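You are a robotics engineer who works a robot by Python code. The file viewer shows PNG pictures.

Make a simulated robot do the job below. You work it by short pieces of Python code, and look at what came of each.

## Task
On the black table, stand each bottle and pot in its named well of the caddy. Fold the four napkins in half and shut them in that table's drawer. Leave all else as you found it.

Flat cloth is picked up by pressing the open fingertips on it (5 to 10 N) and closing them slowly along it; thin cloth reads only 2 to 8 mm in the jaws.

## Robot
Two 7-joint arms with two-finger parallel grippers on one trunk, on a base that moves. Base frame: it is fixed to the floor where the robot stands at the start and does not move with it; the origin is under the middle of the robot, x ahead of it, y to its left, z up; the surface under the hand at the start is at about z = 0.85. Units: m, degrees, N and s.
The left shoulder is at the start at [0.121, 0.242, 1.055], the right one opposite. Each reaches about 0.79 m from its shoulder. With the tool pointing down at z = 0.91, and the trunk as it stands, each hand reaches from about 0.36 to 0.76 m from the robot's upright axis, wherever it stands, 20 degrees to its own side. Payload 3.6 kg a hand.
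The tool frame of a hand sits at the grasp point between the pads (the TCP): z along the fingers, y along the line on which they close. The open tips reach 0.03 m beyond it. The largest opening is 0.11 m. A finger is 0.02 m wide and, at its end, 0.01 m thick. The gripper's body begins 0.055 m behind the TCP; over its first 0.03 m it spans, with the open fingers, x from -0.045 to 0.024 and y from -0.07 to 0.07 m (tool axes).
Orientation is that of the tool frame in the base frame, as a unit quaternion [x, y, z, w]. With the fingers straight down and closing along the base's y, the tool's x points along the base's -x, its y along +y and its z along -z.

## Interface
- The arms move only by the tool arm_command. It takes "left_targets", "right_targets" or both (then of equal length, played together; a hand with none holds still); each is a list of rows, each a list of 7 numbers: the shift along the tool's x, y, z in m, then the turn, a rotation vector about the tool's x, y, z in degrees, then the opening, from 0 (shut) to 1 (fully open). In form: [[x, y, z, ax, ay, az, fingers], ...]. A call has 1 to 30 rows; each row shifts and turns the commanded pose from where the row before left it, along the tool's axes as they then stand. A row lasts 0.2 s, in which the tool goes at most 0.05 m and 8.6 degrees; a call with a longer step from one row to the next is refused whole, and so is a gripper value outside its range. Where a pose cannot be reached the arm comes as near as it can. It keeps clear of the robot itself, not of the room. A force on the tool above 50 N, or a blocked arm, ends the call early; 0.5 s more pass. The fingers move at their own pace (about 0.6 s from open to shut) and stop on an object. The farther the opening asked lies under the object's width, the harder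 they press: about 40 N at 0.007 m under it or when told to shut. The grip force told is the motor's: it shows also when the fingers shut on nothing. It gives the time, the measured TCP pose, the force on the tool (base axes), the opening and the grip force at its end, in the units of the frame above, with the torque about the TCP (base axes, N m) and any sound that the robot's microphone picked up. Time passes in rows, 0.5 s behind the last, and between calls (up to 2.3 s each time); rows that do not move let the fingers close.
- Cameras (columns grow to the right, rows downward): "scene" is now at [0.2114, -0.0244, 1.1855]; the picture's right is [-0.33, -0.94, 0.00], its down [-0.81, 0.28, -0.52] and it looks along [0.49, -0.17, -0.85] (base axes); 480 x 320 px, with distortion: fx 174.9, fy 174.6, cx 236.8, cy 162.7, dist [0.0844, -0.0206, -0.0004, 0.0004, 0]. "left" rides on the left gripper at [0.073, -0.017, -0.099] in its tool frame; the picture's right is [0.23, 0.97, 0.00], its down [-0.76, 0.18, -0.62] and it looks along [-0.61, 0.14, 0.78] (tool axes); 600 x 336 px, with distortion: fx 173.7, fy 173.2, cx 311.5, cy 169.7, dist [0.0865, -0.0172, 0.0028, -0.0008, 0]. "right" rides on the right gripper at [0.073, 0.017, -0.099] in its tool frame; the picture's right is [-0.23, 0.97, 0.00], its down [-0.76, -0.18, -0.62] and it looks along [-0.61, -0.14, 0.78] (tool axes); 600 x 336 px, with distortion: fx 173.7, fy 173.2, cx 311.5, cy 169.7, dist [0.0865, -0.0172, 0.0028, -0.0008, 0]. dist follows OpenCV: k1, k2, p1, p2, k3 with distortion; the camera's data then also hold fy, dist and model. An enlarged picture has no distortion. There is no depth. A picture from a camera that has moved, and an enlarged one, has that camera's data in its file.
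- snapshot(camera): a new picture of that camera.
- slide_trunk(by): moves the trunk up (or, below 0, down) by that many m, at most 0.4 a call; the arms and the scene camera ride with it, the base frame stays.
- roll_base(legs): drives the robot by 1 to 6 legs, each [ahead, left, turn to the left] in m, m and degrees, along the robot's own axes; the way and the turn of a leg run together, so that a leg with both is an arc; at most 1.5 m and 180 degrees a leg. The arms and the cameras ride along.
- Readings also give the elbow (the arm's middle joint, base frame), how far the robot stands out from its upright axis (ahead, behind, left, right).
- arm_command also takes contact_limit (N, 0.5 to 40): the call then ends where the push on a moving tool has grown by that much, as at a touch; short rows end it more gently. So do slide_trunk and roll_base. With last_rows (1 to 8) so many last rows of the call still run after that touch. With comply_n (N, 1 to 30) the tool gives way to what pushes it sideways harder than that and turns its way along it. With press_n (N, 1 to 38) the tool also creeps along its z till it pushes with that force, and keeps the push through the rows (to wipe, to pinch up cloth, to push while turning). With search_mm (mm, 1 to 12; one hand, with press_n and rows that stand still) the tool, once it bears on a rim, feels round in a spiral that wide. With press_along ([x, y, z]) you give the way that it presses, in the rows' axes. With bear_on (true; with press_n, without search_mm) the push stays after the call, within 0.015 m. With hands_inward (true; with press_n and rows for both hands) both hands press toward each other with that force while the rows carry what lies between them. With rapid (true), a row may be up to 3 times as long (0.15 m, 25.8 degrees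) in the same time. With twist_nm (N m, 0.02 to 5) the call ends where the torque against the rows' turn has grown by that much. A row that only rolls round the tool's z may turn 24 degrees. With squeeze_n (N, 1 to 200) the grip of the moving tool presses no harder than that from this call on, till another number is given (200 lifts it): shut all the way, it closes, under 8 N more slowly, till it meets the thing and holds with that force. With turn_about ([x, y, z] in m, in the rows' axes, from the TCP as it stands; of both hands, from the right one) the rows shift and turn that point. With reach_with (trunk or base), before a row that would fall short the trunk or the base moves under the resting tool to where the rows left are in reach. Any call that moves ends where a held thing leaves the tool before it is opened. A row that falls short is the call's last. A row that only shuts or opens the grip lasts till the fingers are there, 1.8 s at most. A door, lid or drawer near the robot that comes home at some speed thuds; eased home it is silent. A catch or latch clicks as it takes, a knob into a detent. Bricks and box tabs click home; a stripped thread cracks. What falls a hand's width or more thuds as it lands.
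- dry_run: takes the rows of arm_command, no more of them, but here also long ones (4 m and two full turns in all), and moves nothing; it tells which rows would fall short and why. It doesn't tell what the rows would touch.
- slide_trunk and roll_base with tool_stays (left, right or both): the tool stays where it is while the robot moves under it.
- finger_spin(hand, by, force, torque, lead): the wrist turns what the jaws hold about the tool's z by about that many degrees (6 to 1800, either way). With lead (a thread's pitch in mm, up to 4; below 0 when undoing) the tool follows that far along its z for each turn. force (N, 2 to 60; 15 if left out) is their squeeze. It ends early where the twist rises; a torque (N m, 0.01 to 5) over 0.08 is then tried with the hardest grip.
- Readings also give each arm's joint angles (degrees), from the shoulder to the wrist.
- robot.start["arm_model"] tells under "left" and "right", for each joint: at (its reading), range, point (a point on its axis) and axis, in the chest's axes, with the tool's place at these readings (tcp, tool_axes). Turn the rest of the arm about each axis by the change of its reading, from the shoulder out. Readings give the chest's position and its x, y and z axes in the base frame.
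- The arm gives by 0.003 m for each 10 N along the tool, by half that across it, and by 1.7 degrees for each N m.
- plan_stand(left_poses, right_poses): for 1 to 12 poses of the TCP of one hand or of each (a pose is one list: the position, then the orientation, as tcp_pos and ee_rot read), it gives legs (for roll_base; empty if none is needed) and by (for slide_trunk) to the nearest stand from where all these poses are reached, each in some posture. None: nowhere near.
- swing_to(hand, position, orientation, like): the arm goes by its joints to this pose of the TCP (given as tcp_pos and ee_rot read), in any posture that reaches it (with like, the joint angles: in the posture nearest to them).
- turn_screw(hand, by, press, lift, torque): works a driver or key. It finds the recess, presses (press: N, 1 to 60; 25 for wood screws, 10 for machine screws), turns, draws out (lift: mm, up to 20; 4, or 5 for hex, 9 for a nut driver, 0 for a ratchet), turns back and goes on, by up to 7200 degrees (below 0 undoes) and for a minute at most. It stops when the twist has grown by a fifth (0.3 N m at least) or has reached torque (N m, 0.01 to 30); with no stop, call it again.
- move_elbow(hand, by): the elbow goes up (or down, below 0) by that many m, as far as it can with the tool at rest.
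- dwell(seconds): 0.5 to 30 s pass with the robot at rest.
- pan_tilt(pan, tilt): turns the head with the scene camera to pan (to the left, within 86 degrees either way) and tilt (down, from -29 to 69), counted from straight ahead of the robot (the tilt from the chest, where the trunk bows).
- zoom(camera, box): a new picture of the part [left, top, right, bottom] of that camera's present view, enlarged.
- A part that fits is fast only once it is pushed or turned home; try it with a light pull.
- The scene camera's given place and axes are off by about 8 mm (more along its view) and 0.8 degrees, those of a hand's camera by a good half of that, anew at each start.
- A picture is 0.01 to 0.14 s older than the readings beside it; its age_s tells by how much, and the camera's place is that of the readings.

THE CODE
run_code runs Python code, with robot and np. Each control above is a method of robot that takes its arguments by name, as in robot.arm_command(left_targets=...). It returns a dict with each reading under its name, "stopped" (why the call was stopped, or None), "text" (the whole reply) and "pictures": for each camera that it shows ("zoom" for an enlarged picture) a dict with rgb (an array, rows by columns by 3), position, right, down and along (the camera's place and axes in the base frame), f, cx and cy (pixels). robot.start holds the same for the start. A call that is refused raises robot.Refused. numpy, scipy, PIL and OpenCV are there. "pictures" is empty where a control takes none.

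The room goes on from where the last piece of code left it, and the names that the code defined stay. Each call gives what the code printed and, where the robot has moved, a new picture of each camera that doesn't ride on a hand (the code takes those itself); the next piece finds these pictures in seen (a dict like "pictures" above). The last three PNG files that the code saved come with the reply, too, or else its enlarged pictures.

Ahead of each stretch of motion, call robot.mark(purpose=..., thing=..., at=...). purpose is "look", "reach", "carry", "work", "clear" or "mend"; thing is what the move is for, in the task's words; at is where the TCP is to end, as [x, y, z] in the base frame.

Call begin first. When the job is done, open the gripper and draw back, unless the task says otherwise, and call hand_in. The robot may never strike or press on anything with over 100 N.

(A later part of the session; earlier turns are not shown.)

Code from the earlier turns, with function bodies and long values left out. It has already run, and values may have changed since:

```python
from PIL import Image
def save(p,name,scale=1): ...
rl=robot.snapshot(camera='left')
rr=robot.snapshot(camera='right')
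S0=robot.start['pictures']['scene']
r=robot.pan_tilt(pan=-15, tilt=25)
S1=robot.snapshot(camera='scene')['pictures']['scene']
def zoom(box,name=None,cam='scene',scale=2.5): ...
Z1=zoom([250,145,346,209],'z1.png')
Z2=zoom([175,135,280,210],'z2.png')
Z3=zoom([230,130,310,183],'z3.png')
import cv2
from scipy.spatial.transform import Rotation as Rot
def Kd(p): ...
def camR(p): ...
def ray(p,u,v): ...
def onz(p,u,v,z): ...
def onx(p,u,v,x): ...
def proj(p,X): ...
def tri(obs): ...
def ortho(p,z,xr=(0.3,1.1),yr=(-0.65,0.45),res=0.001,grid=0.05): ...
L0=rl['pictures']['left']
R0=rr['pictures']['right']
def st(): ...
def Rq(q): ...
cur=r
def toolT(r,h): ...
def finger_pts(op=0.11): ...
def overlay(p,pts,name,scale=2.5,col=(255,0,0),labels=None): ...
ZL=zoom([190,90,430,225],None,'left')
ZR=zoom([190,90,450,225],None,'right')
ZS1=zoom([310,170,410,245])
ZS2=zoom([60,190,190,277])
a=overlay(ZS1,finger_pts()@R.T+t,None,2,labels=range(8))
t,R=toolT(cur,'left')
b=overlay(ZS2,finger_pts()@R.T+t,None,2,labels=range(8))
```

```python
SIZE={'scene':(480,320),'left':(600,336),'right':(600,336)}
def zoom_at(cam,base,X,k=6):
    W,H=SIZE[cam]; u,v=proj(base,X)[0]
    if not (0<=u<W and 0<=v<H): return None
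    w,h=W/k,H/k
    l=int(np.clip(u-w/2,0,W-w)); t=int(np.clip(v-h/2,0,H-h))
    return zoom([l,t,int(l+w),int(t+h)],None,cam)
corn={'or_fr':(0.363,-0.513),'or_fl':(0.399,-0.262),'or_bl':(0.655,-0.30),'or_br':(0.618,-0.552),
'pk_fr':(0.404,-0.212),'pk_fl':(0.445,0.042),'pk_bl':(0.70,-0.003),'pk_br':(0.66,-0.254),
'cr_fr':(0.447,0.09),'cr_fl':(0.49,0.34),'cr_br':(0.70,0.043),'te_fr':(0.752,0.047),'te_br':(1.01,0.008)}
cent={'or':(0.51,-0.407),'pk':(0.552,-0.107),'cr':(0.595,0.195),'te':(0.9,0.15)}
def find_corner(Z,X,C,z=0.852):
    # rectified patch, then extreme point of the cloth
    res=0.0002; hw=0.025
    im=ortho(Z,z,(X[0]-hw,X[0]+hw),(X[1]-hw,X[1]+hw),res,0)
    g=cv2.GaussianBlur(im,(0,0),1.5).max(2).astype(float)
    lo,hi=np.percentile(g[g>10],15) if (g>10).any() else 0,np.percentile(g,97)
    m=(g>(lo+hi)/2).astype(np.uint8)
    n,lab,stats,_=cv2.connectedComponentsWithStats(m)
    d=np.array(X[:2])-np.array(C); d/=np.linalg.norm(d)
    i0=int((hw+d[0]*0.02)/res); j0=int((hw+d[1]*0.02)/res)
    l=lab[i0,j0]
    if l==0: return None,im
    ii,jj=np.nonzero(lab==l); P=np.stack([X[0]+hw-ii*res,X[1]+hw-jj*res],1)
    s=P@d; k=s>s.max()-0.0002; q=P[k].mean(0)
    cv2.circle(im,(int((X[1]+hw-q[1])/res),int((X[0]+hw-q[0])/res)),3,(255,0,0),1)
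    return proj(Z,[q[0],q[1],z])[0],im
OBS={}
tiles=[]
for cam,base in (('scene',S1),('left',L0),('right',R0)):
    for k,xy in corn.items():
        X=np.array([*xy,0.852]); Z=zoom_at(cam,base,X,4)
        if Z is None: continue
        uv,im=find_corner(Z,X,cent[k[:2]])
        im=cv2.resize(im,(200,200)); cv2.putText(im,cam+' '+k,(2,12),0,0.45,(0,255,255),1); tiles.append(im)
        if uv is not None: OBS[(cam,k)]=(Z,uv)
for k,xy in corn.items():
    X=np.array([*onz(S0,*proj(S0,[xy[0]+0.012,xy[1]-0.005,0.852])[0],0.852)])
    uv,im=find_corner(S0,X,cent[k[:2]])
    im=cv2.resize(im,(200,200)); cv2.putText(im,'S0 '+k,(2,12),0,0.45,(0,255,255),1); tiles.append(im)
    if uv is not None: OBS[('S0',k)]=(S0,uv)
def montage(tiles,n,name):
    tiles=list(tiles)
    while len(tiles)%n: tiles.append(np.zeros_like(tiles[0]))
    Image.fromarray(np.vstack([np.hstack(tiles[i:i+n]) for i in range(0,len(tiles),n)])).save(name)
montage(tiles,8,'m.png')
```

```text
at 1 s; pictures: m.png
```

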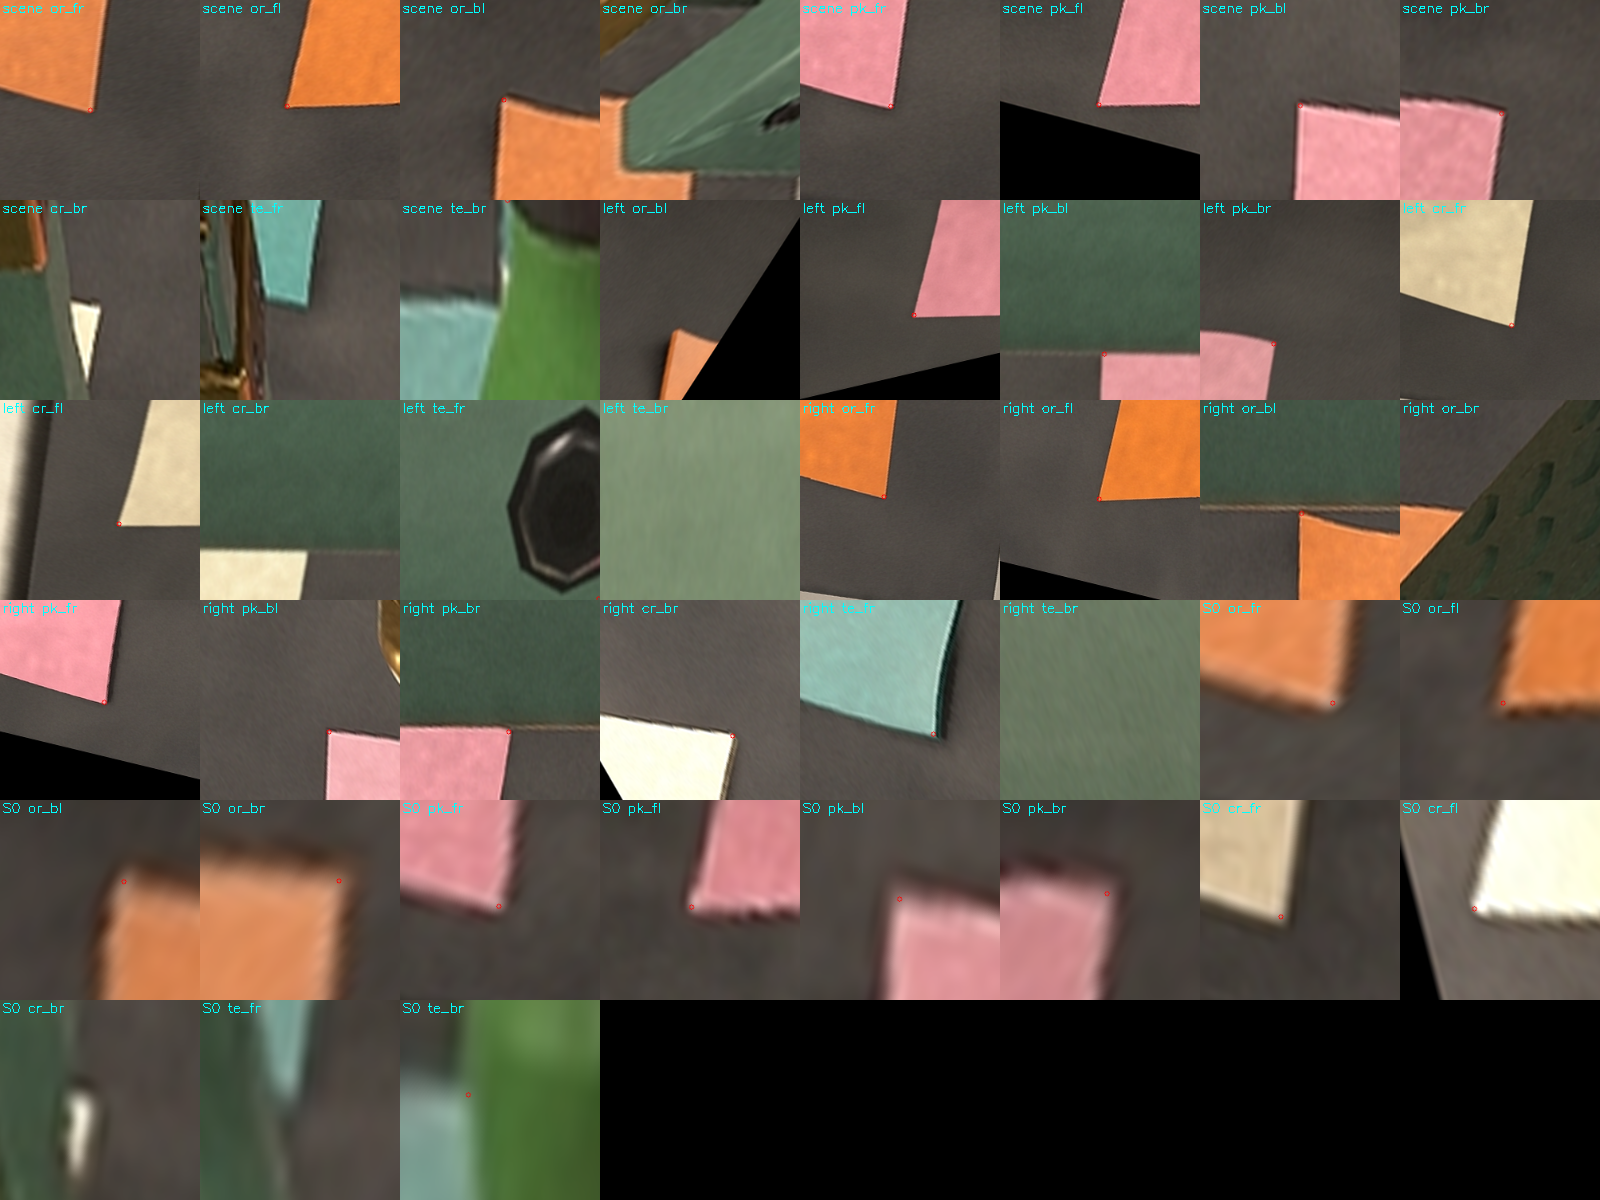

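```python
from scipy.optimize import least_squares
for k in [('left','pk_bl'),('left','te_fr'),('left','te_br'),('right','pk_br'),('S0','te_br'),('S0','cr_br'),('S0','te_fr'),('scene','or_br'),('right','or_br'),('right','te_br'),('scene','te_br'),('left','cr_br'),('scene','cr_br'),('scene','te_fr'),('left','or_bl')]:
    OBS.pop(k,None)
def tile_obs(cam,base,k,px,py):
    X=np.array([*corn[k],0.852]); q=[X[0]+0.025-py*0.00025,X[1]+0.025-px*0.00025,0.852]
    OBS[(cam,k)]=(base,proj(base,q)[0])
tile_obs('scene',S1,'cr_br',101,106); tile_obs('scene',S1,'te_fr',108,101); tile_obs('left',L0,'or_bl',78,130)
def corr(p,d):
    # d: shift (camera axes) and turn (camera axes, rad)
    Rc=camR(p); q=dict(p)
    q['position']=np.array(p['position'],float)+Rc.T@d[:3]
    Rn=(Rc.T@Rot.from_rotvec(d[3:6]).as_matrix()).T
    q['right'],q['down'],q['along']=Rn; return q
def moved(p,t,e):
    # camera rides on a tool that is truly off by e (shift, turn about TCP)
    dR=Rot.from_rotvec(e[3:6]).as_matrix(); q=dict(p)
    q['position']=t+e[:3]+dR@(np.array(p['position'])-t)
    for k in ('right','down','along'): q[k]=dR@np.array(p[k])
    return q
def px(u,v,s): return np.array([(u+0.5)/s-0.5,(v+0.5)/s-0.5])
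FO=[('left',ZL,'left',2,px(315,142,2.2)),('left',ZL,'left',0,px(315,262,2.2)),('left',ZL,'left',6,px(1057,306,2.2)),('left',ZL,'left',4,px(1001,402,2.2)),
('right',ZR,'right',2,px(270,315,2.2)),('right',ZR,'right',0,px(320,410,2.2)),('right',ZR,'right',6,px(1007,159,2.2)),('right',ZR,'right',4,px(1003,281,2.2)),
('scene',ZS1,'right',0,px(627,432,2)),('scene',ZS1,'right',2,px(700,487,2)),('scene',ZS1,'right',6,px(317,577,2)),
('scene',ZS2,'left',4,px(307,466,2)),('scene',ZS2,'left',6,px(275,532,2)),('scene',ZS2,'left',2,px(783,428,2))]
names=sorted(set(k for _,k in OBS))
cur0=cur
def unpack(x):
    D={'scene':x[0:6],'left':x[6:12],'right':x[12:18]}; E={'left':x[18:24],'right':x[24:30]}
    return D,E,x[30],x[31:34],{n:x[34+2*i:36+2*i] for i,n in enumerate(names)}
def camtrue(cam,p,D,E):
    if cam in('scene','S0'): return corr(p,D['scene'])
    return moved(corr(p,D[cam]),toolT(cur0,cam)[0],E[cam])
def res(x,verbose=False):
    D,E,z,fg,P=unpack(x); R=[]
    for (cam,k),(Z,uv) in OBS.items():
        c=camtrue(cam,Z,D,E); e=(proj(c,[*P[k],z])[0]-uv)/Z['f']/(0.004 if cam=='S0' else 0.0012); R+=list(e)
        if verbose: print(cam,k,e)
    for cam,Z,h,i,uv in FO:
        c=camtrue(cam,Z,D,E); t,Rm=toolT(cur0,h); f=finger_pts()[i].copy()
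        f+=np.array([np.sign(f[0])*fg[0],np.sign(f[1])*fg[1],fg[2]])
        X=t+E[h][:3]+Rot.from_rotvec(E[h][3:]).as_matrix()@Rm@f
        e=(proj(c,X)[0]-uv)/Z['f']/0.002; R+=list(e)
        if verbose: print(cam,h,i,e)
    R+=list(D['scene'][:3]/[0.005,0.005,0.008])+list(D['scene'][3:]/0.01)
    for h in('left','right'):
        R+=list(D[h][:3]/[0.003,0.003,0.005])+list(D[h][3:]/0.006)+list(E[h][:3]/0.0025)+list(E[h][3:]/0.004)
    R+=[(z-0.852)/0.01]+list(fg/0.0007)
    return np.array(R)
x0=np.r_[np.zeros(30),0.852,np.zeros(3),np.concatenate([corn[n] for n in names])]
sol=least_squares(res,x0,x_scale=0.001)
D,E,zc,fg,PC=unpack(sol.x); res(sol.x,True)
print(sol.cost,D,E,zc,fg,PC,sep='\n')
print(np.sqrt(np.diag(np.linalg.inv(sol.jac.T@sol.jac)))[:34])
```

```text
scene or_fr [ 0.0004 -0.0623]
scene or_fl [ 0.5211 -0.8439]
scene or_bl [0.384  0.2812]
scene pk_fr [-0.3358  0.4084]
scene pk_fl [-0.1268 -0.5164]
scene pk_bl [ 1.1262 -0.6601]
scene pk_br [-1.7395  0.4474]
left pk_fl [ 0.1004 -0.2434]
left pk_br [-0.71    0.3123]
left cr_fr [0.0694 0.0152]
left cr_fl [-0.2494 -0.0735]
right or_fr [0.0195 0.0272]
right or_fl [ 0.2667 -0.1948]
right or_bl [-0.907   0.0108]
right pk_fr [-0.1556  0.0832]
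right pk_bl [0.5867 0.0418]
right cr_br [0.1796 0.1591]
right te_fr [-0.4105 -0.2373]
S0 or_fr [0.1809 0.5775]
S0 or_fl [0.0101 0.1793]
S0 or_bl [-0.5437  0.2839]
S0 or_br [-0.  0.]
S0 pk_fr [0.123  0.0754]
S0 pk_fl [ 0.1066 -0.0588]
S0 pk_bl [-0.3427 -0.2037]
S0 pk_br [0.0724 0.3309]
S0 cr_fr [ 0.4393 -0.0619]
S0 cr_fl [-0.6963  0.5392]
scene cr_br [0.3047 0.0291]
scene te_fr [-0.6812  0.1516]
left or_bl [ 0.6213 -0.3302]
left left 2 [0.0087 0.21  ]
left left 0 [-0.3458  0.7761]
left left 6 [-0.1481 -0.6027]
left left 4 [0.4213 0.0817]
right right 2 [-0.2055  0.2343]
right right 0 [0.6428 0.3349]
right right 6 [-0.1424  0.7005]
right right 4 [-0.1213 -1.1996]
scene right 0 [0.6969 0.307 ]
scene right 2 [ 0.2179 -0.0231]
scene right 6 [-0.0486 -0.15  ]
scene left 4 [ 0.2157 -1.1347]
scene left 6 [-0.0076  0.6201]
scene left 2 [-0.0163  1.325 ]
20.047522718545892
{'scene': array([ 0.0077,  0.007 ,  0.0136, -0.0038, -0.0094, -0.0046]), 'left': array([-0.0037,  0.0014,  0.0038,  0.0032, -0.    , -0.0048]), 'right': array([-0.0026, -0.0007,  0.0068,  0.0035,  0.0035, -0.0034])}
{'left': array([ 0.    , -0.0014, -0.0021, -0.0003,  0.0026, -0.0002]), 'right': array([0.0012, 0.0025, 0.0006, 0.0032, 0.0005, 0.0004])}
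0.8476603157093163
[-0.0005  0.0004 -0.    ]
{'cr_br': array([0.6922, 0.036 ]), 'cr_fl': array([0.4862, 0.3289]), 'cr_fr': array([0.4438, 0.082 ]), 'or_bl': array([ 0.6527, -0.2998]), 'or_br': array([ 0.618 , -0.5444]), 'or_fl': array([ 0.4021, -0.2622]), 'or_fr': array([ 0.3681, -0.5081]), 'pk_bl': array([ 0.6932, -0.0092]), 'pk_br': array([ 0.6541, -0.2528]), 'pk_fl': array([0.4445, 0.0334]), 'pk_fr': array([ 0.4061, -0.2133]), 'te_fr': array([0.7439, 0.0393])}
[0.0019 0.0013 0.0009 0.0026 0.0022 0.0014 0.0006 0.0008 0.0009 0.0048
 0.0035 0.0021 0.0006 0.0007 0.0008 0.0039 0.0034 0.0021 0.0016 0.0017
 0.0014 0.0031 0.0036 0.0028 0.0016 0.002  0.0016 0.0031 0.0034 0.0026
 0.0019 0.0001 0.0003 0.0007]
at 1 s; pictures: none, as the robot has not moved
```

```python
ZT=0.847
def cal(p,cam='scene'): return corr(p,D[cam])
c1,c2,c3=cal(Z1),cal(Z2),cal(Z3)
def height_at(p,uv,xy):
    r=ray(p,*uv); c=p['position']; s=np.dot(np.array(xy[:2])-c[:2],r[:2])/np.dot(r[:2],r[:2]); return c+s*r
b=onz(c1,*px(195,672,2.5),ZT); print('caddy fl bottom',b, height_at(c1,px(203,547,2.5),b), height_at(c1,px(197,637,2.5),b))
b2=onz(c1,*px(71,383,2.5),ZT); print('caddy bl bottom',b2, height_at(c1,px(76,272,2.5),b2))
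ZC=height_at(c1,px(203,547,2.5),b)[2]
print(onz(c1,*px(903,230,2.5),ZC))
im=ortho(c1,ZC,(0.66,0.92),(-0.60,-0.22),0.0003,0.02); save(im,'a.png')
def cyl_from_base(p,uvl,uvr,uvb,z=ZT):
    # left & right silhouette points and lowest point of the foot
    c=p['position']; rl=ray(p,*uvl)[:2]; rr=ray(p,*uvr)[:2]; rl/=np.linalg.norm(rl); rr/=np.linalg.norm(rr)
    m=(rl+rr); m/=np.linalg.norm(m); s=np.sin(np.arccos(rl@rr)/2)
    B=onz(p,*uvb,z)[:2]; dn=np.dot(B-c[:2],m); d=dn/(1-s)
    return c[:2]+m*d, d*s
for n,l,r_,bt,top in [('vinegar',(190,640),(317,630),(252,695),(217,290)),('mustard',(484,520),(607,520),(547,571),(534,191)),('relish',(390,400),(500,210),(445,455),(431,70)),('pepper',(746,350),(833,350),(790,396),(793,207)),('sugar',(715,690),(859,690),(787,753),(791,473))]:
    xy,rad=cyl_from_base(c2,px(*l,2.5),px(*r_,2.5),px(*bt,2.5)); print(n,xy,'dia',2*rad,'top',height_at(c2,px(*top,2.5),xy))
```

```text
caddy fl bottom [ 0.7115 -0.2548  0.847 ] [ 0.7117 -0.2543  0.8889] [ 0.7116 -0.2546  0.859 ]
caddy bl bottom [ 0.8762 -0.2763  0.847 ] [ 0.8762 -0.2761  0.8904]
[ 0.8375 -0.5744  0.8889]
vinegar [ 0.7844 -0.0209] dia 0.04117635609562062 top [ 0.7845 -0.0225  0.9832]
mustard [ 0.8334 -0.1284] dia 0.045342532766062024 top [ 0.8333 -0.129   0.9858]
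relish [ 0.9269 -0.1056] dia 0.048407214397869054 top [ 0.9268 -0.1064  1.0006]
pepper [ 0.9345 -0.2534] dia 0.037494910864424476 top [ 0.9345 -0.2535  0.9262]
sugar [ 0.7146 -0.1858] dia 0.046244927991566175 top [ 0.7147 -0.1854  0.9346]
at 1 s; pictures: a.png
```

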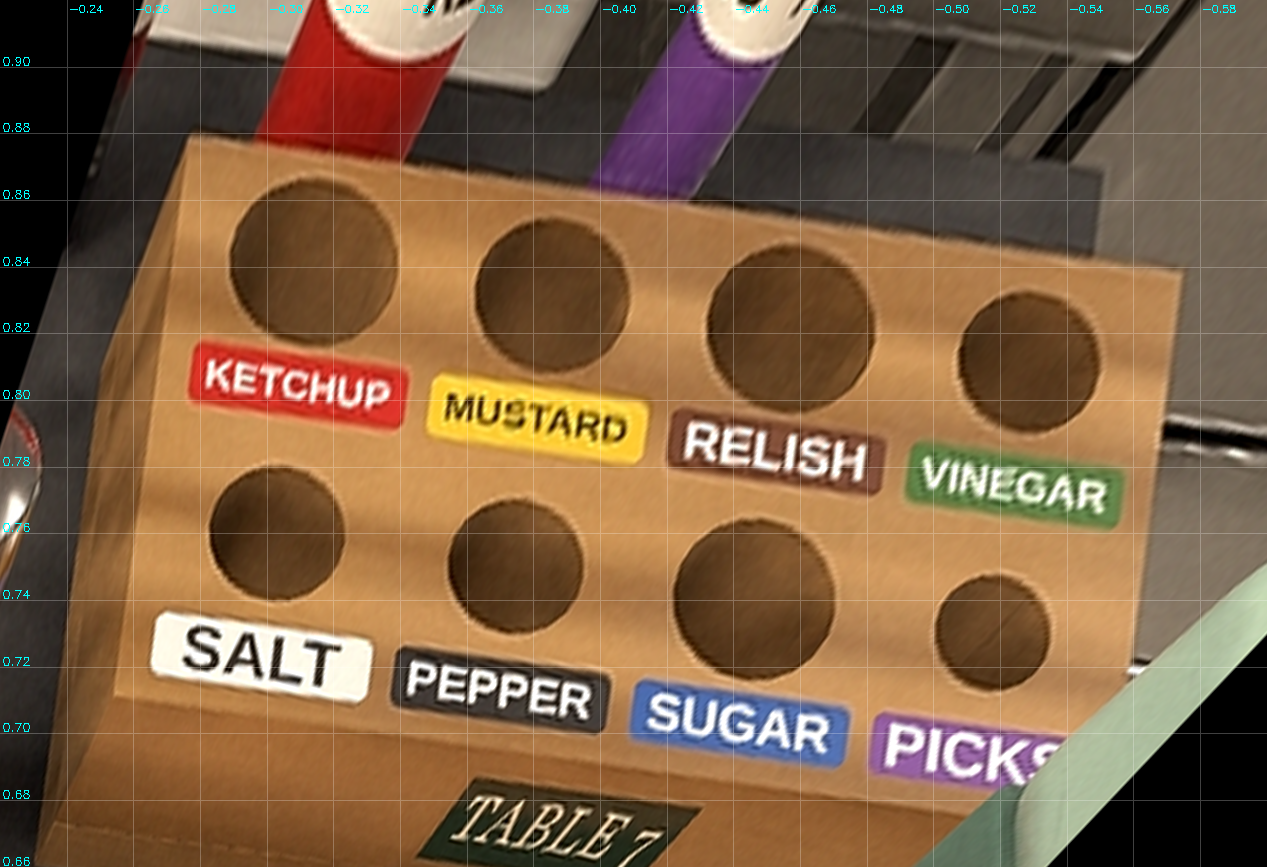

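```python
WELL={'ketchup':(0.842,-0.314,0.051),'mustard':(0.8315,-0.3857,0.047),'relish':(0.8217,-0.457,0.051),'vinegar':(0.8115,-0.5285,0.043),
'salt':(0.7603,-0.303,0.041),'pepper':(0.7503,-0.3745,0.041),'sugar':(0.7403,-0.446,0.049),'picks':(0.7303,-0.5175,0.035)}
AM=robot.start['arm_model']
def chestT(r): return np.array(r['chest position'],float),np.array(r['chest axes'],float).T
def fk_c(h,q,full=False):
    m=AM[h]; Rm=np.eye(3); t=np.zeros(3); pts=[];axs=[]
    for i in range(7):
        a=np.array(m['axis'][i]); a=a/np.linalg.norm(a); p=np.array(m['point'][i])
        pts.append(Rm@p+t); axs.append(Rm@a)
        Ri=Rot.from_rotvec(a*np.radians(q[i]-m['at'][i])).as_matrix()
        t=t+Rm@(p-Ri@p); Rm=Rm@Ri
    P=Rm@np.array(m['tcp'])+t; Rt=Rm@np.array(m['tool_axes']).T
    return (P,Rt,np.array(pts),np.array(axs)) if full else (P,Rt)
def fk(h,q,ch):
    P,Rt,pts,axs=fk_c(h,q,True); return ch[0]+ch[1]@P,ch[1]@Rt,pts@ch[1].T+ch[0],axs@ch[1].T
def ik(h,P,Rt,q0,ch,iters=60,wn=0.0):
    q=np.array(q0,float); rg=np.array(AM[h]['range'])
    for it in range(iters):
        p,Rm,pts,axs=fk(h,q,ch)
        e=np.r_[P-p,0.2*Rot.from_matrix(Rt@Rm.T).as_rotvec()]
        if np.linalg.norm(e)<2e-4: break
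        J=np.vstack([np.cross(axs,p-pts).T,0.2*axs.T])
        w=np.ones(7)
        for k in range(3):
            Jw=J*w; dq=w*(Jw.T@np.linalg.solve(Jw@Jw.T+1e-4*np.eye(6),e))
            hit=((q+np.degrees(dq)<rg[:,0]+2)&(dq<0))|((q+np.degrees(dq)>rg[:,1]-2)&(dq>0))
            if not (hit&(w>0)).any(): break
            w[hit]=0
        dq=np.degrees(dq); dq*=min(1,12/max(1e-9,np.abs(dq).max()))
        q=np.clip(q+dq,rg[:,0]+2,rg[:,1]-2)
    return q,np.linalg.norm(e[:3]),np.degrees(np.linalg.norm(e[3:])/0.2)
ch=chestT(cur)
for h in ('left','right'):
    p,Rm,pts,axs=fk(h,cur[h+'_joint angles'],ch); print(p,cur[h+'_tcp_pos'],'\n',pts, np.linalg.norm(pts[3]-pts[1]),np.linalg.norm(pts[5]-pts[3]),np.linalg.norm(p-pts[5]))
RD=np.array([[-1,0,0],[0,1,0],[0,0,-1.]]).T
def down(yaw=0,tilt=0,roll=0):
    # yaw about base z; tilt>0: the fingers point forward (away from the camera side)
    return Rot.from_euler('z',yaw,degrees=True).as_matrix()@Rot.from_euler('y',-tilt,degrees=True).as_matrix()@Rot.from_euler('x',roll,degrees=True).as_matrix()@RD
def pose7(P,Rm): return [float(v) for v in list(P)+list(Rot.from_matrix(Rm).as_quat())]
pts=[(0.7844,-0.021,0.97),(0.833,-0.128,0.96),(0.927,-0.106,0.975),(0.927,-0.106,1.05),(0.9345,-0.253,0.92),(0.92,-0.33,1.05),(0.90,-0.44,0.92),(0.8115,-0.5285,1.03),(0.73,-0.5175,0.93),(0.93,-0.02,0.92)]
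print(robot.plan_stand(right_poses=[pose7(p,down(-8)) for p in pts])['text'])
print(robot.plan_stand(right_poses=[pose7(p,down(-8)) for p in pts[4:9]],left_poses=[pose7(p,down(-8)) for p in pts[:4]+pts[9:]+[(0.81,-0.53,1.03)]])['text'])
s0=cal(S0)
for uv in [(960,600),(640,718),(660,670),(560,700)]:
    print(uv,[onz(s0,*px(*uv,2.5),z)[:2] for z in (1.1,0.85,0.5,0.25)])
print('edge',onz(s0,*px(1077,322,2.5),ZT),onz(s0,*px(0,505,2.5),ZT),onz(s0,*px(590,395,2.5),ZT))
for uv in [(521,447),(657,422),(530,480),(660,455),(389,503),(779,430)]:
    print(uv,[onz(s0,*px(*uv,2.5),z)[:2] for z in (0.8,0.77,0.74,0.70)])
```

```text
[0.5096 0.0833 0.9769] [0.5102, 0.0833, 0.9764] 
 [[0.1208 0.1737 1.0552]
 [0.1208 0.2417 1.0552]
 [0.2002 0.2821 1.0843]
 [0.3979 0.3499 1.1541]
 [0.4513 0.27   1.1645]
 [0.5086 0.0827 1.1669]
 [0.5089 0.0829 1.1119]] 0.3134332285374737 0.2894575981669263 0.19000974159670903
[ 0.4511 -0.3481  0.975 ] [0.4519, -0.3484, 0.974] 
 [[ 0.1208 -0.1736  1.0551]
 [ 0.1208 -0.2417  1.0551]
 [ 0.1387 -0.3195  1.1039]
 [ 0.2086 -0.4946  1.218 ]
 [ 0.2985 -0.4601  1.2103]
 [ 0.4519 -0.347   1.1649]
 [ 0.4517 -0.3472  1.1099]] 0.31338289182581996 0.28943866337246077 0.18997921921373445
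legs: [[0.225, -0.15, 0.0], [0.0, 0.0, 60.0]]
by: 0.1
legs: None
by: None
(960, 600) [array([ 0.2032, -0.0841]), array([ 0.1794, -0.2697]), array([ 0.146 , -0.5294]), array([ 0.1221, -0.715 ])]
(640, 718) [array([ 0.2042, -0.0361]), array([ 0.1839, -0.0504]), array([ 0.1554, -0.0704]), array([ 0.1351, -0.0848])]
(660, 670) [array([ 0.208 , -0.0405]), array([ 0.2014, -0.0709]), array([ 0.1922, -0.1133]), array([ 0.1856, -0.1437])]
(560, 700) [array([ 0.2092, -0.0269]), array([ 0.2068, -0.0085]), array([0.2035, 0.0173]), array([0.2011, 0.0357])]
edge [ 0.3393 -0.5345  0.847 ] [0.4553 0.3344 0.847 ] [ 0.4084 -0.0948  0.847 ]
(521, 447) [array([ 0.4032, -0.0244]), array([ 0.4188, -0.0237]), array([ 0.4345, -0.0231]), array([ 0.4554, -0.0223])]
(657, 422) [array([ 0.3867, -0.1553]), array([ 0.4011, -0.1653]), array([ 0.4154, -0.1753]), array([ 0.4345, -0.1886])]
(530, 480) [array([ 0.3686, -0.0242]), array([ 0.3814, -0.0235]), array([ 0.3943, -0.0229]), array([ 0.4114, -0.022 ])]
(660, 455) [array([ 0.3536, -0.1442]), array([ 0.3652, -0.1532]), array([ 0.3768, -0.1623]), array([ 0.3924, -0.1744])]
(389, 503) [array([0.3881, 0.0951]), array([0.4025, 0.1054]), array([0.4169, 0.1157]), array([0.4362, 0.1294])]
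(779, 430) [array([ 0.3419, -0.26  ]), array([ 0.3526, -0.2785]), array([ 0.3633, -0.297 ]), array([ 0.3776, -0.3216])]
at 1 s; pictures: scene
```

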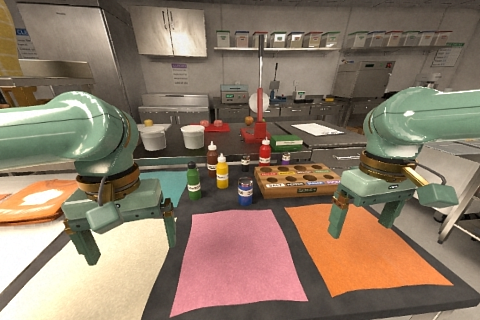

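```python
TH=np.radians(-7.8); TO=np.array([0.3973,-0.10])
RT=np.array([[np.cos(TH),-np.sin(TH)],[np.sin(TH),np.cos(TH)]])
def T2B(a,b,z=None):
    p=TO+RT@np.array([a,b]); return p if z is None else np.r_[p,z]
def B2T(p): return RT.T@(np.array(p[:2])-TO)
def brief(r):
    print('t',r['clock'],'stopped',r['stopped'],'base',r['robot x, y, heading'],'chest',r['chest position'],'out',r['stands out'])
    for h in('left','right'):
        print(' ',h,r[h+'_tcp_pos'],r[h+'_ee_rot'],'F',r[h+'_force'],'T',r[h+'_wrist_torque'],'op',r[h+'_opening'],r[h+'_gripper_force'],'q',r[h+'_joint angles'])
    known=('clock','left_','right_','trunk travel','robot x','stands out','chest ','head pan')
    for l in r['text'].split('\n'):
        if not l.startswith(known): print('  >>',l)
robot.mark(purpose='reach', thing='vinegar bottle', at=[0.452,-0.348,1.104])
cur=robot.slide_trunk(by=0.13); brief(cur); print(cur['chest axes'])
S2=robot.snapshot(camera='scene')['pictures']['scene']
s2=cal(S2); print(s2['position'])
Z4=zoom_at('scene',S2,[0.86,-0.08,0.9],5); Z5=zoom_at('scene',S2,[0.88,-0.38,0.9],5)
save(Z4,'a.png',2.5); save(Z5,'b.png',2.5)
```

```text
t 3.5 stopped None base [-0.0009, -0.0002, 0.1] chest [0.0533, -0.0001, 1.1904] out [0.56, 0.27, 0.39, 0.52]
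  left [0.5106, 0.0833, 1.105] [-0.001, 1.0, 0.001, 0.004] F [0.0, 0.1, 0.1] T [-0.02, 0.0, 0.01] op 0.11 0.1 q [122.9, 20.6, -105.4, 86.8, 145.1, -103.2, 94.5]
  right [0.4522, -0.3485, 1.1031] [0.004, 1.0, -0.002, -0.005] F [-0.1, 0.1, 0.0] T [-0.01, -0.01, 0.01] op 0.11 0.2 q [-16.4, 139.0, 16.3, 105.7, 153.0, -78.4, 47.3]
[[0.9894, 0.0, -0.1454], [0.0, 1.0, 0.0002], [0.1454, -0.0002, 0.9894]]
[ 0.1837 -0.0364  1.3605]
at 4 s; pictures: scene, a.png, b.png
```

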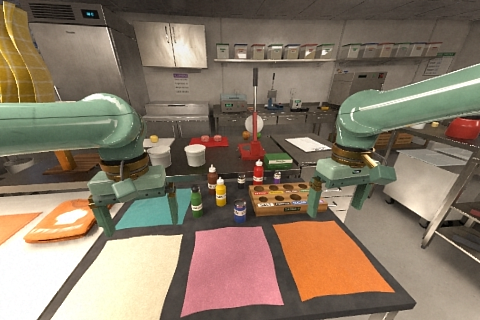

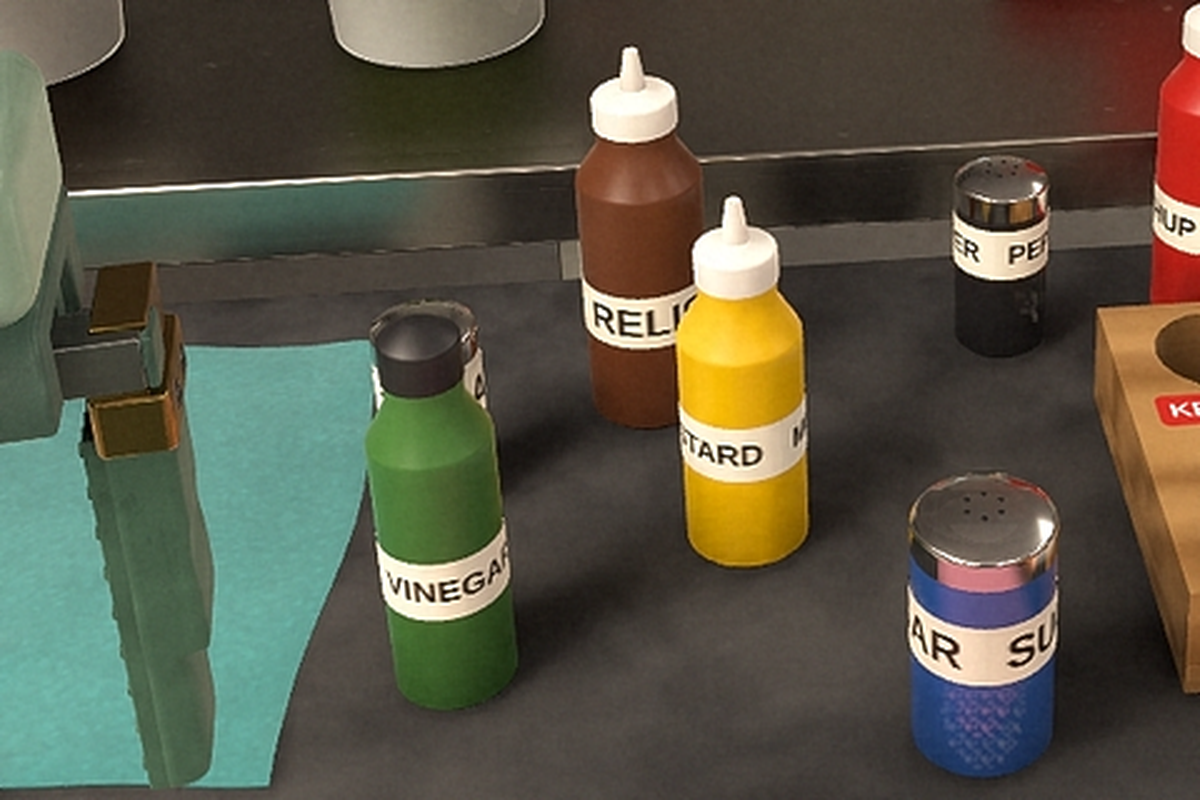

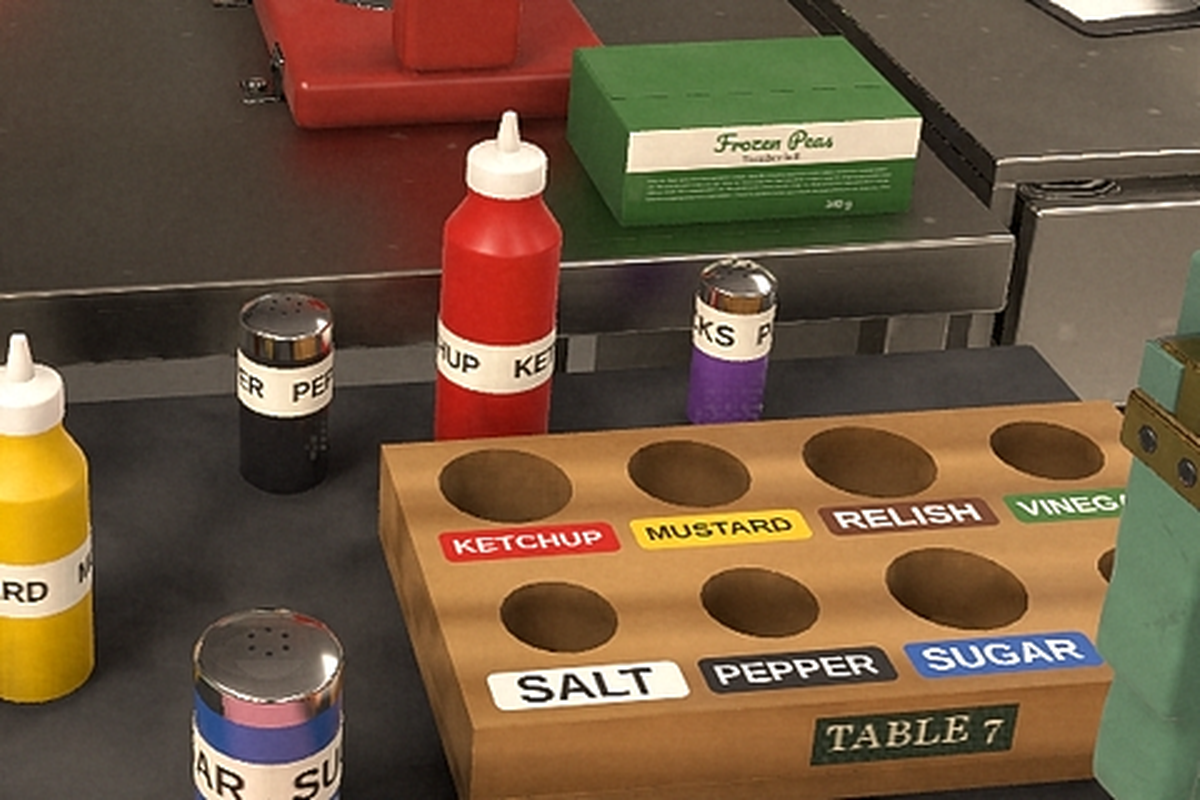

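```python
c4,c5=cal(Z4),cal(Z5)
def t2(pa,ua,pb,ub,n):
    X,e=tri([(pa,*px(*ua,2.5)),(pb,*px(*ub,2.5))]); print(n,X,np.array(e),'table',B2T(X)); return X
t2(c2,(534,191),c4,(734,197),'mustard'); t2(c2,(431,70),c4,(630,48),'relish'); t2(c2,(791,473),c4,(984,507),'sugar')
t2(c3,(548,100),c5,(511,112),'ketchup'); t2(c3,(240,369),c5,(287,303),'pepper'); t2(c3,(857,329),c5,(739,264),'picks')
t2(c1,(76,272),c5,(382,445),'caddy bl'); t2(c1,(203,547),c5,(472,713),'caddy fl'); t2(c1,(903,230),c5,(1113,401),'caddy br')
t2(c1,(793,201),c5,(1030,346),'table br')
print('salt top',onz(c4,*px(425,318,2.5),0.926),B2T(onz(c4,*px(425,318,2.5),0.926)))
for n,l,r_,bt,top in [('vinegar',(394,660),(518,655),(455,710),(420,318)),('mustard',(686,520),(810,515),(748,565),(734,197)),('pepper',(954,320),(1043,320),(998,356),(1002,168)),('sugar',(912,720),(1054,720),(982,777),(984,507))]:
    xy,rad=cyl_from_base(c4,px(*l,2.5),px(*r_,2.5),px(*bt,2.5)); print(n,xy,'dia',2*rad,'top',height_at(c4,px(*top,2.5),xy))
xy=(0.7844,-0.0209)
for uv in [(422,398),(422,375),(430,470)]: print('vin',height_at(c4,px(*uv,2.5),np.array(xy)-[0.0135,0]))
xy=(0.8334,-0.1284)
for uv in [(736,299),(736,270),(741,368)]: print('mus',height_at(c4,px(*uv,2.5),np.array(xy)-[0.015,-0.002]))
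print('cap widths',(463-378)/2.5/c4['f']*np.dot(np.array([0.7844,-0.021,0.97])-c4['position'],c4['along']),(779-694)/2.5/c4['f']*np.dot(np.array([0.833,-0.128,0.96])-c4['position'],c4['along']),(678-591)/2.5/c4['f']*np.dot(np.array([0.927,-0.106,0.975])-c4['position'],c4['along']))
def chest_at(a,b,theta,cur=cur):
    # chest pose if the robot stood at table coords (a,b), heading theta left of the table normal
    x0,y0,h0=cur['robot x, y, heading']; c,Rc=chestT(cur)
    Rz=Rot.from_euler('z',np.degrees(TH)+theta-h0,degrees=True).as_matrix()
    return T2B(a,b,0)+Rz@(c-np.array([x0,y0,0])),Rz@Rc
tg={'vin':(0.373,0.131,0.99),'salt':(0.49,0.147,0.925),'salt_up':(0.49,0.147,0.99),'rel':(0.525,0.066,1.0),'rel_up':(0.525,0.066,1.06),'pep':(0.553,-0.079,0.925),'ket_up':(0.56,-0.165,1.06),'picks':(0.554,-0.27,0.925),'w_vin':(0.47,-0.368,1.05),'w_pi':(0.387,-0.368,0.94),'sug':(0.326,-0.042,0.93)}
for a,b,th in [(-0.2,0.0,30),(-0.21,0.03,40),(-0.22,0.0,45),(-0.22,-0.05,60),(-0.18,0.05,30),(-0.17,0.1,0)]:
    chs=chest_at(a,b,th); sh=chs[0]+chs[1]@np.array(AM['right']['point'][1])
    print((a,b,th),'shoulder',B2T(sh),sh[2],{k:round(float(np.linalg.norm(T2B(*v)+[0,0,0.19]-sh)),3) for k,v in tg.items()})
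```

```text
mustard [ 0.8301 -0.1286  0.9871] [0.0001 0.0001] table [0.4326 0.0304]
relish [ 0.9239 -0.106   1.0015] [0.0001 0.0001] table [0.5226 0.0655]
sugar [ 0.7072 -0.1831  0.9392] [0.0001 0.0001] table [ 0.3183 -0.0402]
ketchup [ 0.9327 -0.3447  1.0013] [0.0003 0.0003] table [ 0.5637 -0.1698]
pepper [ 0.9335 -0.253   0.9262] [0. 0.] table [ 0.552  -0.0789]
picks [ 0.923  -0.4483  0.9236] [0.0001 0.0001] table [ 0.5681 -0.2737]
caddy bl [ 0.8752 -0.2757  0.891 ] [0. 0.] table [ 0.4973 -0.1092]
caddy fl [ 0.7345 -0.2636  0.8733] [0.0013 0.0013] table [ 0.3563 -0.1164]
caddy br [ 0.8378 -0.5757  0.8881] [0.0008 0.0008] table [ 0.501  -0.4116]
table br [ 0.941  -0.6114  0.8499] [0.0002 0.0002] table [ 0.6081 -0.4329]
salt top [ 0.8775 -0.0222  0.926 ] [0.4652 0.1423]
vinegar [ 0.7826 -0.0212] dia 0.04014877200467643 top [ 0.7826 -0.0226  0.9857]
mustard [ 0.8331 -0.1288] dia 0.0452072495820161 top [ 0.833  -0.1291  0.9854]
pepper [ 0.9338 -0.2522] dia 0.03721966095997199 top [ 0.9336 -0.2528  0.9251]
sugar [ 0.713  -0.1851] dia 0.04605021312944084 top [ 0.7131 -0.1848  0.9345]
vin [ 0.7709 -0.0206  0.9642]
vin [ 0.7709 -0.0215  0.9725]
vin [ 0.7709 -0.0204  0.937 ]
mus [ 0.8185 -0.126   0.9541]
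mus [ 0.8184 -0.1265  0.9656]
mus [ 0.8184 -0.1266  0.9259]
cap widths 0.026585220096349352 0.029317023940387904 0.032804116563987545
(-0.2, 0.0, 30) shoulder [-0.0161 -0.1729] 1.18765894 {'vin': 0.494, 'salt': 0.603, 'salt_up': 0.599, 'rel': 0.592, 'rel_up': 0.595, 'pep': 0.581, 'ket_up': 0.58, 'picks': 0.583, 'w_vin': 0.526, 'w_pi': 0.452, 'sug': 0.373}
(-0.21, 0.03, 40) shoulder [ 0.0011 -0.1083] 1.1876589399999997 {'vin': 0.442, 'salt': 0.556, 'salt_up': 0.552, 'rel': 0.552, 'rel_up': 0.556, 'pep': 0.557, 'ket_up': 0.565, 'picks': 0.581, 'w_vin': 0.539, 'w_pi': 0.469, 'sug': 0.338}
(-0.22, 0.0, 45) shoulder [ 0.0023 -0.1194] 1.18765894 {'vin': 0.447, 'salt': 0.56, 'salt_up': 0.556, 'rel': 0.555, 'rel_up': 0.558, 'pep': 0.557, 'ket_up': 0.563, 'picks': 0.576, 'w_vin': 0.532, 'w_pi': 0.462, 'sug': 0.34}
(-0.22, -0.05, 60) shoulder [ 0.0257 -0.1078] 1.18765894 {'vin': 0.422, 'salt': 0.535, 'salt_up': 0.53, 'rel': 0.529, 'rel_up': 0.532, 'pep': 0.533, 'ket_up': 0.541, 'picks': 0.557, 'w_vin': 0.518, 'w_pi': 0.449, 'sug': 0.315}
(-0.18, 0.05, 30) shoulder [ 0.0039 -0.1229] 1.18765894 {'vin': 0.448, 'salt': 0.561, 'salt_up': 0.556, 'rel': 0.554, 'rel_up': 0.558, 'pep': 0.556, 'ket_up': 0.561, 'picks': 0.574, 'w_vin': 0.529, 'w_pi': 0.458, 'sug': 0.339}
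(-0.17, 0.1, 0) shoulder [-0.0972 -0.1416] 1.18765894 {'vin': 0.544, 'salt': 0.658, 'salt_up': 0.654, 'rel': 0.656, 'rel_up': 0.659, 'pep': 0.657, 'ket_up': 0.661, 'picks': 0.668, 'w_vin': 0.613, 'w_pi': 0.538, 'sug': 0.44}
at 4 s; pictures: none, as the robot has not moved
```

```python
rng=np.random.default_rng(0)
def margin(h,q):
    rg=np.array(AM[h]['range']); return float(np.min(np.minimum(q-rg[:,0],rg[:,1]-q)))
def all_ik(h,P,Rm,chs,n=25):
    rg=np.array(AM[h]['range']); out=[]
    for i in range(n):
        q,e,er=ik(h,P,Rm,rng.uniform(rg[:,0]+10,rg[:,1]-10),chs,50)
        if e<0.001 and er<0.3: out.append(q)
    return out
chs=chest_at(-0.215,0.0,45)
for k in ('vin','salt','picks','w_vin','w_pi','sug'):
    sols=all_ik('right',T2B(*tg[k]),down(-7.8),chs,30)
    sols.sort(key=lambda q:-margin('right',q))
    print(k)
    for q in sols[:7]: print('   ',np.round(q),round(margin('right',q)),'elbow z',round(fk('right',q,chs)[2][3][2],3))
```

```text
vin
    [  89.   56.  -78.   96. -134.  116. -134.] 30 elbow z 1.16
    [  84.   55.  -71.   96. -139.  121. -137.] 25 elbow z 1.146
    [  82.   55.  -69.   96. -140.  122. -138.] 24 elbow z 1.142
    [  80.   54.  -66.   97. -143.  124. -139.] 21 elbow z 1.135
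    [  61.   45.  -37.   97.  132. -156.  146.] 8 elbow z 1.066
    [-62. 127.  62.  97. 127. -91. 111.] 4 elbow z 1.243
salt
    [  98.   42. -105.   57.  126.  -91.   85.] 38 elbow z 1.177
    [ 105.   40. -122.   57.  135.  -83.   81.] 25 elbow z 1.202
    [ 100.   42. -110.   57. -104.   89. -148.] 24 elbow z 1.185
    [ 106.   39. -123.   57.  -92.   83. -147.] 24 elbow z 1.204
    [ 106.   39. -124.   57.  136.  -82.   80.] 23 elbow z 1.205
    [  92.   43.  -94.   57. -119.   97. -151.] 21 elbow z 1.16
    [  70.   -2.   43.   57.   10. -134.   60.] 21 elbow z 1.059
picks
    [  75.   37.   79.   48.  -20. -118.    3.] 46 elbow z 1.102
    [  80.   37.   85.   48.  -31. -112.   -2.] 46 elbow z 1.115
    [  39.   77.  -24.   48.  111. -107.   43.] 46 elbow z 1.132
    [  33.   68.    2.   48.   97. -119.   46.] 45 elbow z 1.097
    [  33.   68.    3.   48.   97. -120.   46.] 44 elbow z 1.097
    [ 52.  46.  48.  48. 118. 137. 109.] 27 elbow z 1.056
    [-46. 111.  -1.  48. -58.  73. 159.] 13 elbow z 1.229
w_vin
    [119.  39.  91.  69.  39.  99.  88.] 51 elbow z 1.267
    [121.  39.  92.  69. -82. -98. -32.] 49 elbow z 1.271
    [ 104.   40.   83.   69.  -55. -116.  -26.] 48 elbow z 1.215
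    [ 132.   40.   98.   69. -101.  -87.  -31.] 38 elbow z 1.308
    [  93.   41.   77.   69.  -32. -131.  -16.] 33 elbow z 1.174
    [ 92.  42.  76.  69.  52. 133.  67.] 31 elbow z 1.17
    [  56.  111.  -60.   69.  139. -102.   38.] 25 elbow z 1.258
w_pi
    [101.  35. 101.  92. -64. -92. -55.] 46 elbow z 1.193
    [ 74.  32.  93.  92.  66. 126.  57.] 38 elbow z 1.085
    [  74.   32.   92.   92.  -24. -127.  -33.] 37 elbow z 1.082
    [ 143.   44.  110.   92. -120.  -51.  -53.] 27 elbow z 1.324
    [ -47.   53.   72.   93.  114. -125.   56.] 19 elbow z 1.086
    [ -29.  134.  -70.   92. -132.  -46.  -47.] 13 elbow z 1.337
    [ -44.  137.  -71.   92. -110.  -56.  -56.] 10 elbow z 1.31
sug
    [ 114.   89. -119.  124. -126.   93. -127.] 20 elbow z 1.183
    [ 44.  88. -48. 124. 111. -96. 109.] 20 elbow z 1.174
    [ 24.  87. -28. 124. 111. -97. 110.] 20 elbow z 1.168
    [-27.  93.  20. 124. 110. -90. 108.] 20 elbow z 1.195
    [-20. 132. -12. 124. 116. -39.  87.] 15 elbow z 1.354
    [-62.  91.  56. 124. 110. -93. 109.] 4 elbow z 1.183
at 4 s; pictures: none, as the robot has not moved
```

```python
from scipy.spatial.transform import Slerp
def dense(start,wps,blend=0.04,n=400):
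    # start=(P,R,op); wps: list of (P,R or None,op or None[,blend]) -> dense arrays
    P=[np.array(start[0],float)]; Rs=[start[1]]; O=[start[2]]; B=[0]
    for w in wps:
        P.append(np.array(w[0],float)); Rs.append(w[1] if w[1] is not None else Rs[-1]); O.append(w[2] if len(w)>2 and w[2] is not None else O[-1]); B.append(w[3] if len(w)>3 else blend)
    P=np.array(P); m=len(P)-1; L=np.linalg.norm(np.diff(P,axis=0),axis=1)
    s=np.linspace(0,m,n*m+1); pos=np.stack([np.interp(s,np.arange(m+1),P[:,k]) for k in range(3)],1)
    for i in range(1,m):
        if L[i-1]<1e-6 or L[i]<1e-6 or B[i]<=0: continue
        f0=min(B[i]/L[i-1],0.5); f1=min(B[i]/L[i],0.5)
        A=P[i]+(P[i-1]-P[i])*f0; C=P[i]+(P[i+1]-P[i])*f1
        k=(s>=i-f0)&(s<=i+f1); t=np.interp(s[k],[i-f0,i,i+f1],[0,0.5,1])[:,None]
        pos[k]=(1-t)**2*A+2*t*(1-t)*P[i]+t*t*C
    rot=Slerp(np.arange(m+1),Rot.from_matrix(np.array(Rs)))(s)
    return s,pos,rot,np.interp(s,np.arange(m+1),O)
def cost(d,v,w):
    s,pos,rot,op=d
    dp=np.linalg.norm(np.diff(pos,axis=0),axis=1); da=np.degrees((rot[:-1].inv()*rot[1:]).magnitude())
    return np.maximum(np.maximum(dp/v,da/w),np.abs(np.diff(op))/0.35)+1e-9
def ease(S,ramp=1.5):
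    # rows and cumulative cost at each row, trapezoid speed
    N=max(2,int(np.ceil(S+ramp))); t=np.linspace(0,N,N*20+1); rp=min(ramp,N/2)
    sp=np.minimum(1,np.minimum(t,N-t)/rp); c=np.r_[0,np.cumsum((sp[1:]+sp[:-1])/2)]
    return (c/c[-1]*S)[20::20]
def to_rows(start,poses):
    P,Rm=start[0],start[1]; rows=[]
    for p,Rn,o in poses:
        rows.append([float(v) for v in list(Rm.T@(p-P))+list(np.degrees(Rot.from_matrix(Rm.T@Rn).as_rotvec()))+[float(np.clip(o,0,1))]]); P,Rm=p,Rn
    return rows
OP={'left':1.0,'right':1.0}
def state(h): 
    t,Rm=toolT(cur,h); return (t,Rm,OP[h])
def plan(paths,v=0.045,w=8.0,blend=0.04,ramp=1.5,starts=None):
    starts=starts or {h:state(h) for h in paths}
    ds={h:dense(starts[h],paths[h],blend) for h in paths}
    sync=len(set(len(p) for p in paths.values()))==1
    cs={h:cost(ds[h],v,w) for h in paths}
    if sync:
        c=np.max([cs[h] for h in paths],0); cs={h:c for h in paths}
    C={h:np.r_[0,np.cumsum(cs[h])] for h in paths}; S=max(C[h][-1] for h in paths); e=ease(S,ramp)/S
    out={}
    for h in paths:
        s,pos,rot,op=ds[h]; f=np.interp(e*C[h][-1],C[h],np.arange(len(s))); i=np.clip(np.round(f).astype(int),0,len(s)-1); i[-1]=len(s)-1
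        out[h]=[(pos[k],rot[int(k)].as_matrix(),op[k]) for k in i]
    return starts,out
LOG=[]
def send(rows,**kw):
    global cur
    n=len(next(iter(rows.values())))
    for i in range(0,n,30):
        r=robot.arm_command(**{h+'_targets':rows[h][i:i+30] for h in rows},**kw); cur=r; LOG.append(r)
        for h in rows: OP[h]=rows[h][min(n,i+30)-1][6]
        if r['stopped']: break
    return r
def go(left=None,right=None,v=0.045,w=8.0,blend=0.04,ramp=1.5,dry=False,hold=0,quiet=False,**kw):
    paths={h:p for h,p in (('left',left),('right',right)) if p is not None}
    starts,out=plan(paths,v,w,blend,ramp)
    rows={h:to_rows(starts[h],out[h]+[out[h][-1]]*hold) for h in paths}
    if dry:
        r=robot.dry_run(**{h+'_targets':rows[h][:30] for h in rows}); print(len(next(iter(rows.values()))),'rows:',r['text']); return r
    r=send(rows,**kw)
    if not quiet: show(r,list(paths),{h:out[h][-1] for h in paths})
    return r
def show(r,hs=('left','right'),tgt=None):
    print('t',r['clock'],'stopped',r['stopped'],'chest',r['chest position'])
    for h in hs:
        t,Rm=toolT(r,h); e=''
        if tgt: e='err mm %s deg %s'%(np.round((t-tgt[h][0])*1000,1),np.round(np.degrees(Rot.from_matrix(Rm@tgt[h][1].T).as_rotvec()),2))
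        print(' ',h,t,'tab',B2T(t),e,'F',r[h+'_force'],'T',r[h+'_wrist_torque'],'op',r[h+'_opening'],r[h+'_gripper_force'],'q',np.round(r[h+'_joint angles']))
    known=('clock','left_','right_','trunk travel','robot x','stands out','chest ','head pan')
    for l in r['text'].split('\n'):
        if not l.startswith(known): print('  >>',l)
def virt(P,Rm,a,b,theta):
    # a pose as seen from the planned stand, put around the robot where it stands now
    x0,y0,h0=cur['robot x, y, heading']; Rz=Rot.from_euler('z',np.degrees(TH)+theta-h0,degrees=True).as_matrix()
    return Rz.T@(np.array(P)-T2B(a,b,0))+[x0,y0,0],Rz.T@Rm
def tour(keys,yaws,stand):
    ps=[virt(T2B(*tg[k]),down(-7.8+y),*stand)+(1.0,) for k,y in zip(keys,yaws)]
    r=robot.dry_run(right_targets=to_rows(state('right'),ps)); print(r['text']); return r
r=tour(['vin','w_vin','picks','w_pi','rel','rel_up','w_vin','ket_up','sug','w_pi','pep','w_pi','salt','salt_up','w_pi'],[20,0,0,0,10,10,0,0,10,0,0,0,20,20,0],(-0.215,0,45))
print(r.keys())
```

```text
Traceback (most recent call last):
  File "code13", line 82, in <module>
    r=tour(['vin','w_vin','picks','w_pi','rel','rel_up','w_vin','ket_up','sug','w_pi','pep','w_pi','salt','salt_up','w_pi'],[20,0,0,0,10,10,0,0,10,0,0,0,20,20,0],(-0.215,0,45))
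  File "code13", line 81, in tour
    r=robot.dry_run(right_targets=to_rows(state('right'),ps)); print(r['text']); return r
Refused: row 13 goes too far
at 4 s; pictures: scene
```

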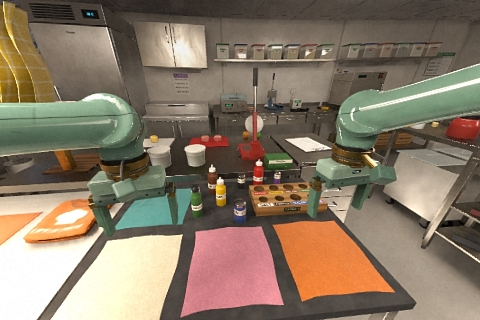

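```python
for stand in [(-0.215,0,45),(-0.2,0.03,35)]:
    print(stand)
    r=tour(['vin','w_vin','picks','w_pi','rel','rel_up','w_vin'],[20,0,0,0,10,10,0],stand)
    r=tour(['vin','w_vin','ket_up','sug','w_pi','pep','w_pi','salt','salt_up','w_pi'],[20,0,0,10,0,0,0,20,20,0],stand)
print(r.keys())
```

```text
(-0.215, 0, 45)
every row is in reach
every row is in reach
(-0.2, 0.03, 35)
every row is in reach
every row is in reach
dict_keys(['stopped', 'text', 'every row is in reach', 'pictures'])
at 4 s; pictures: scene
```

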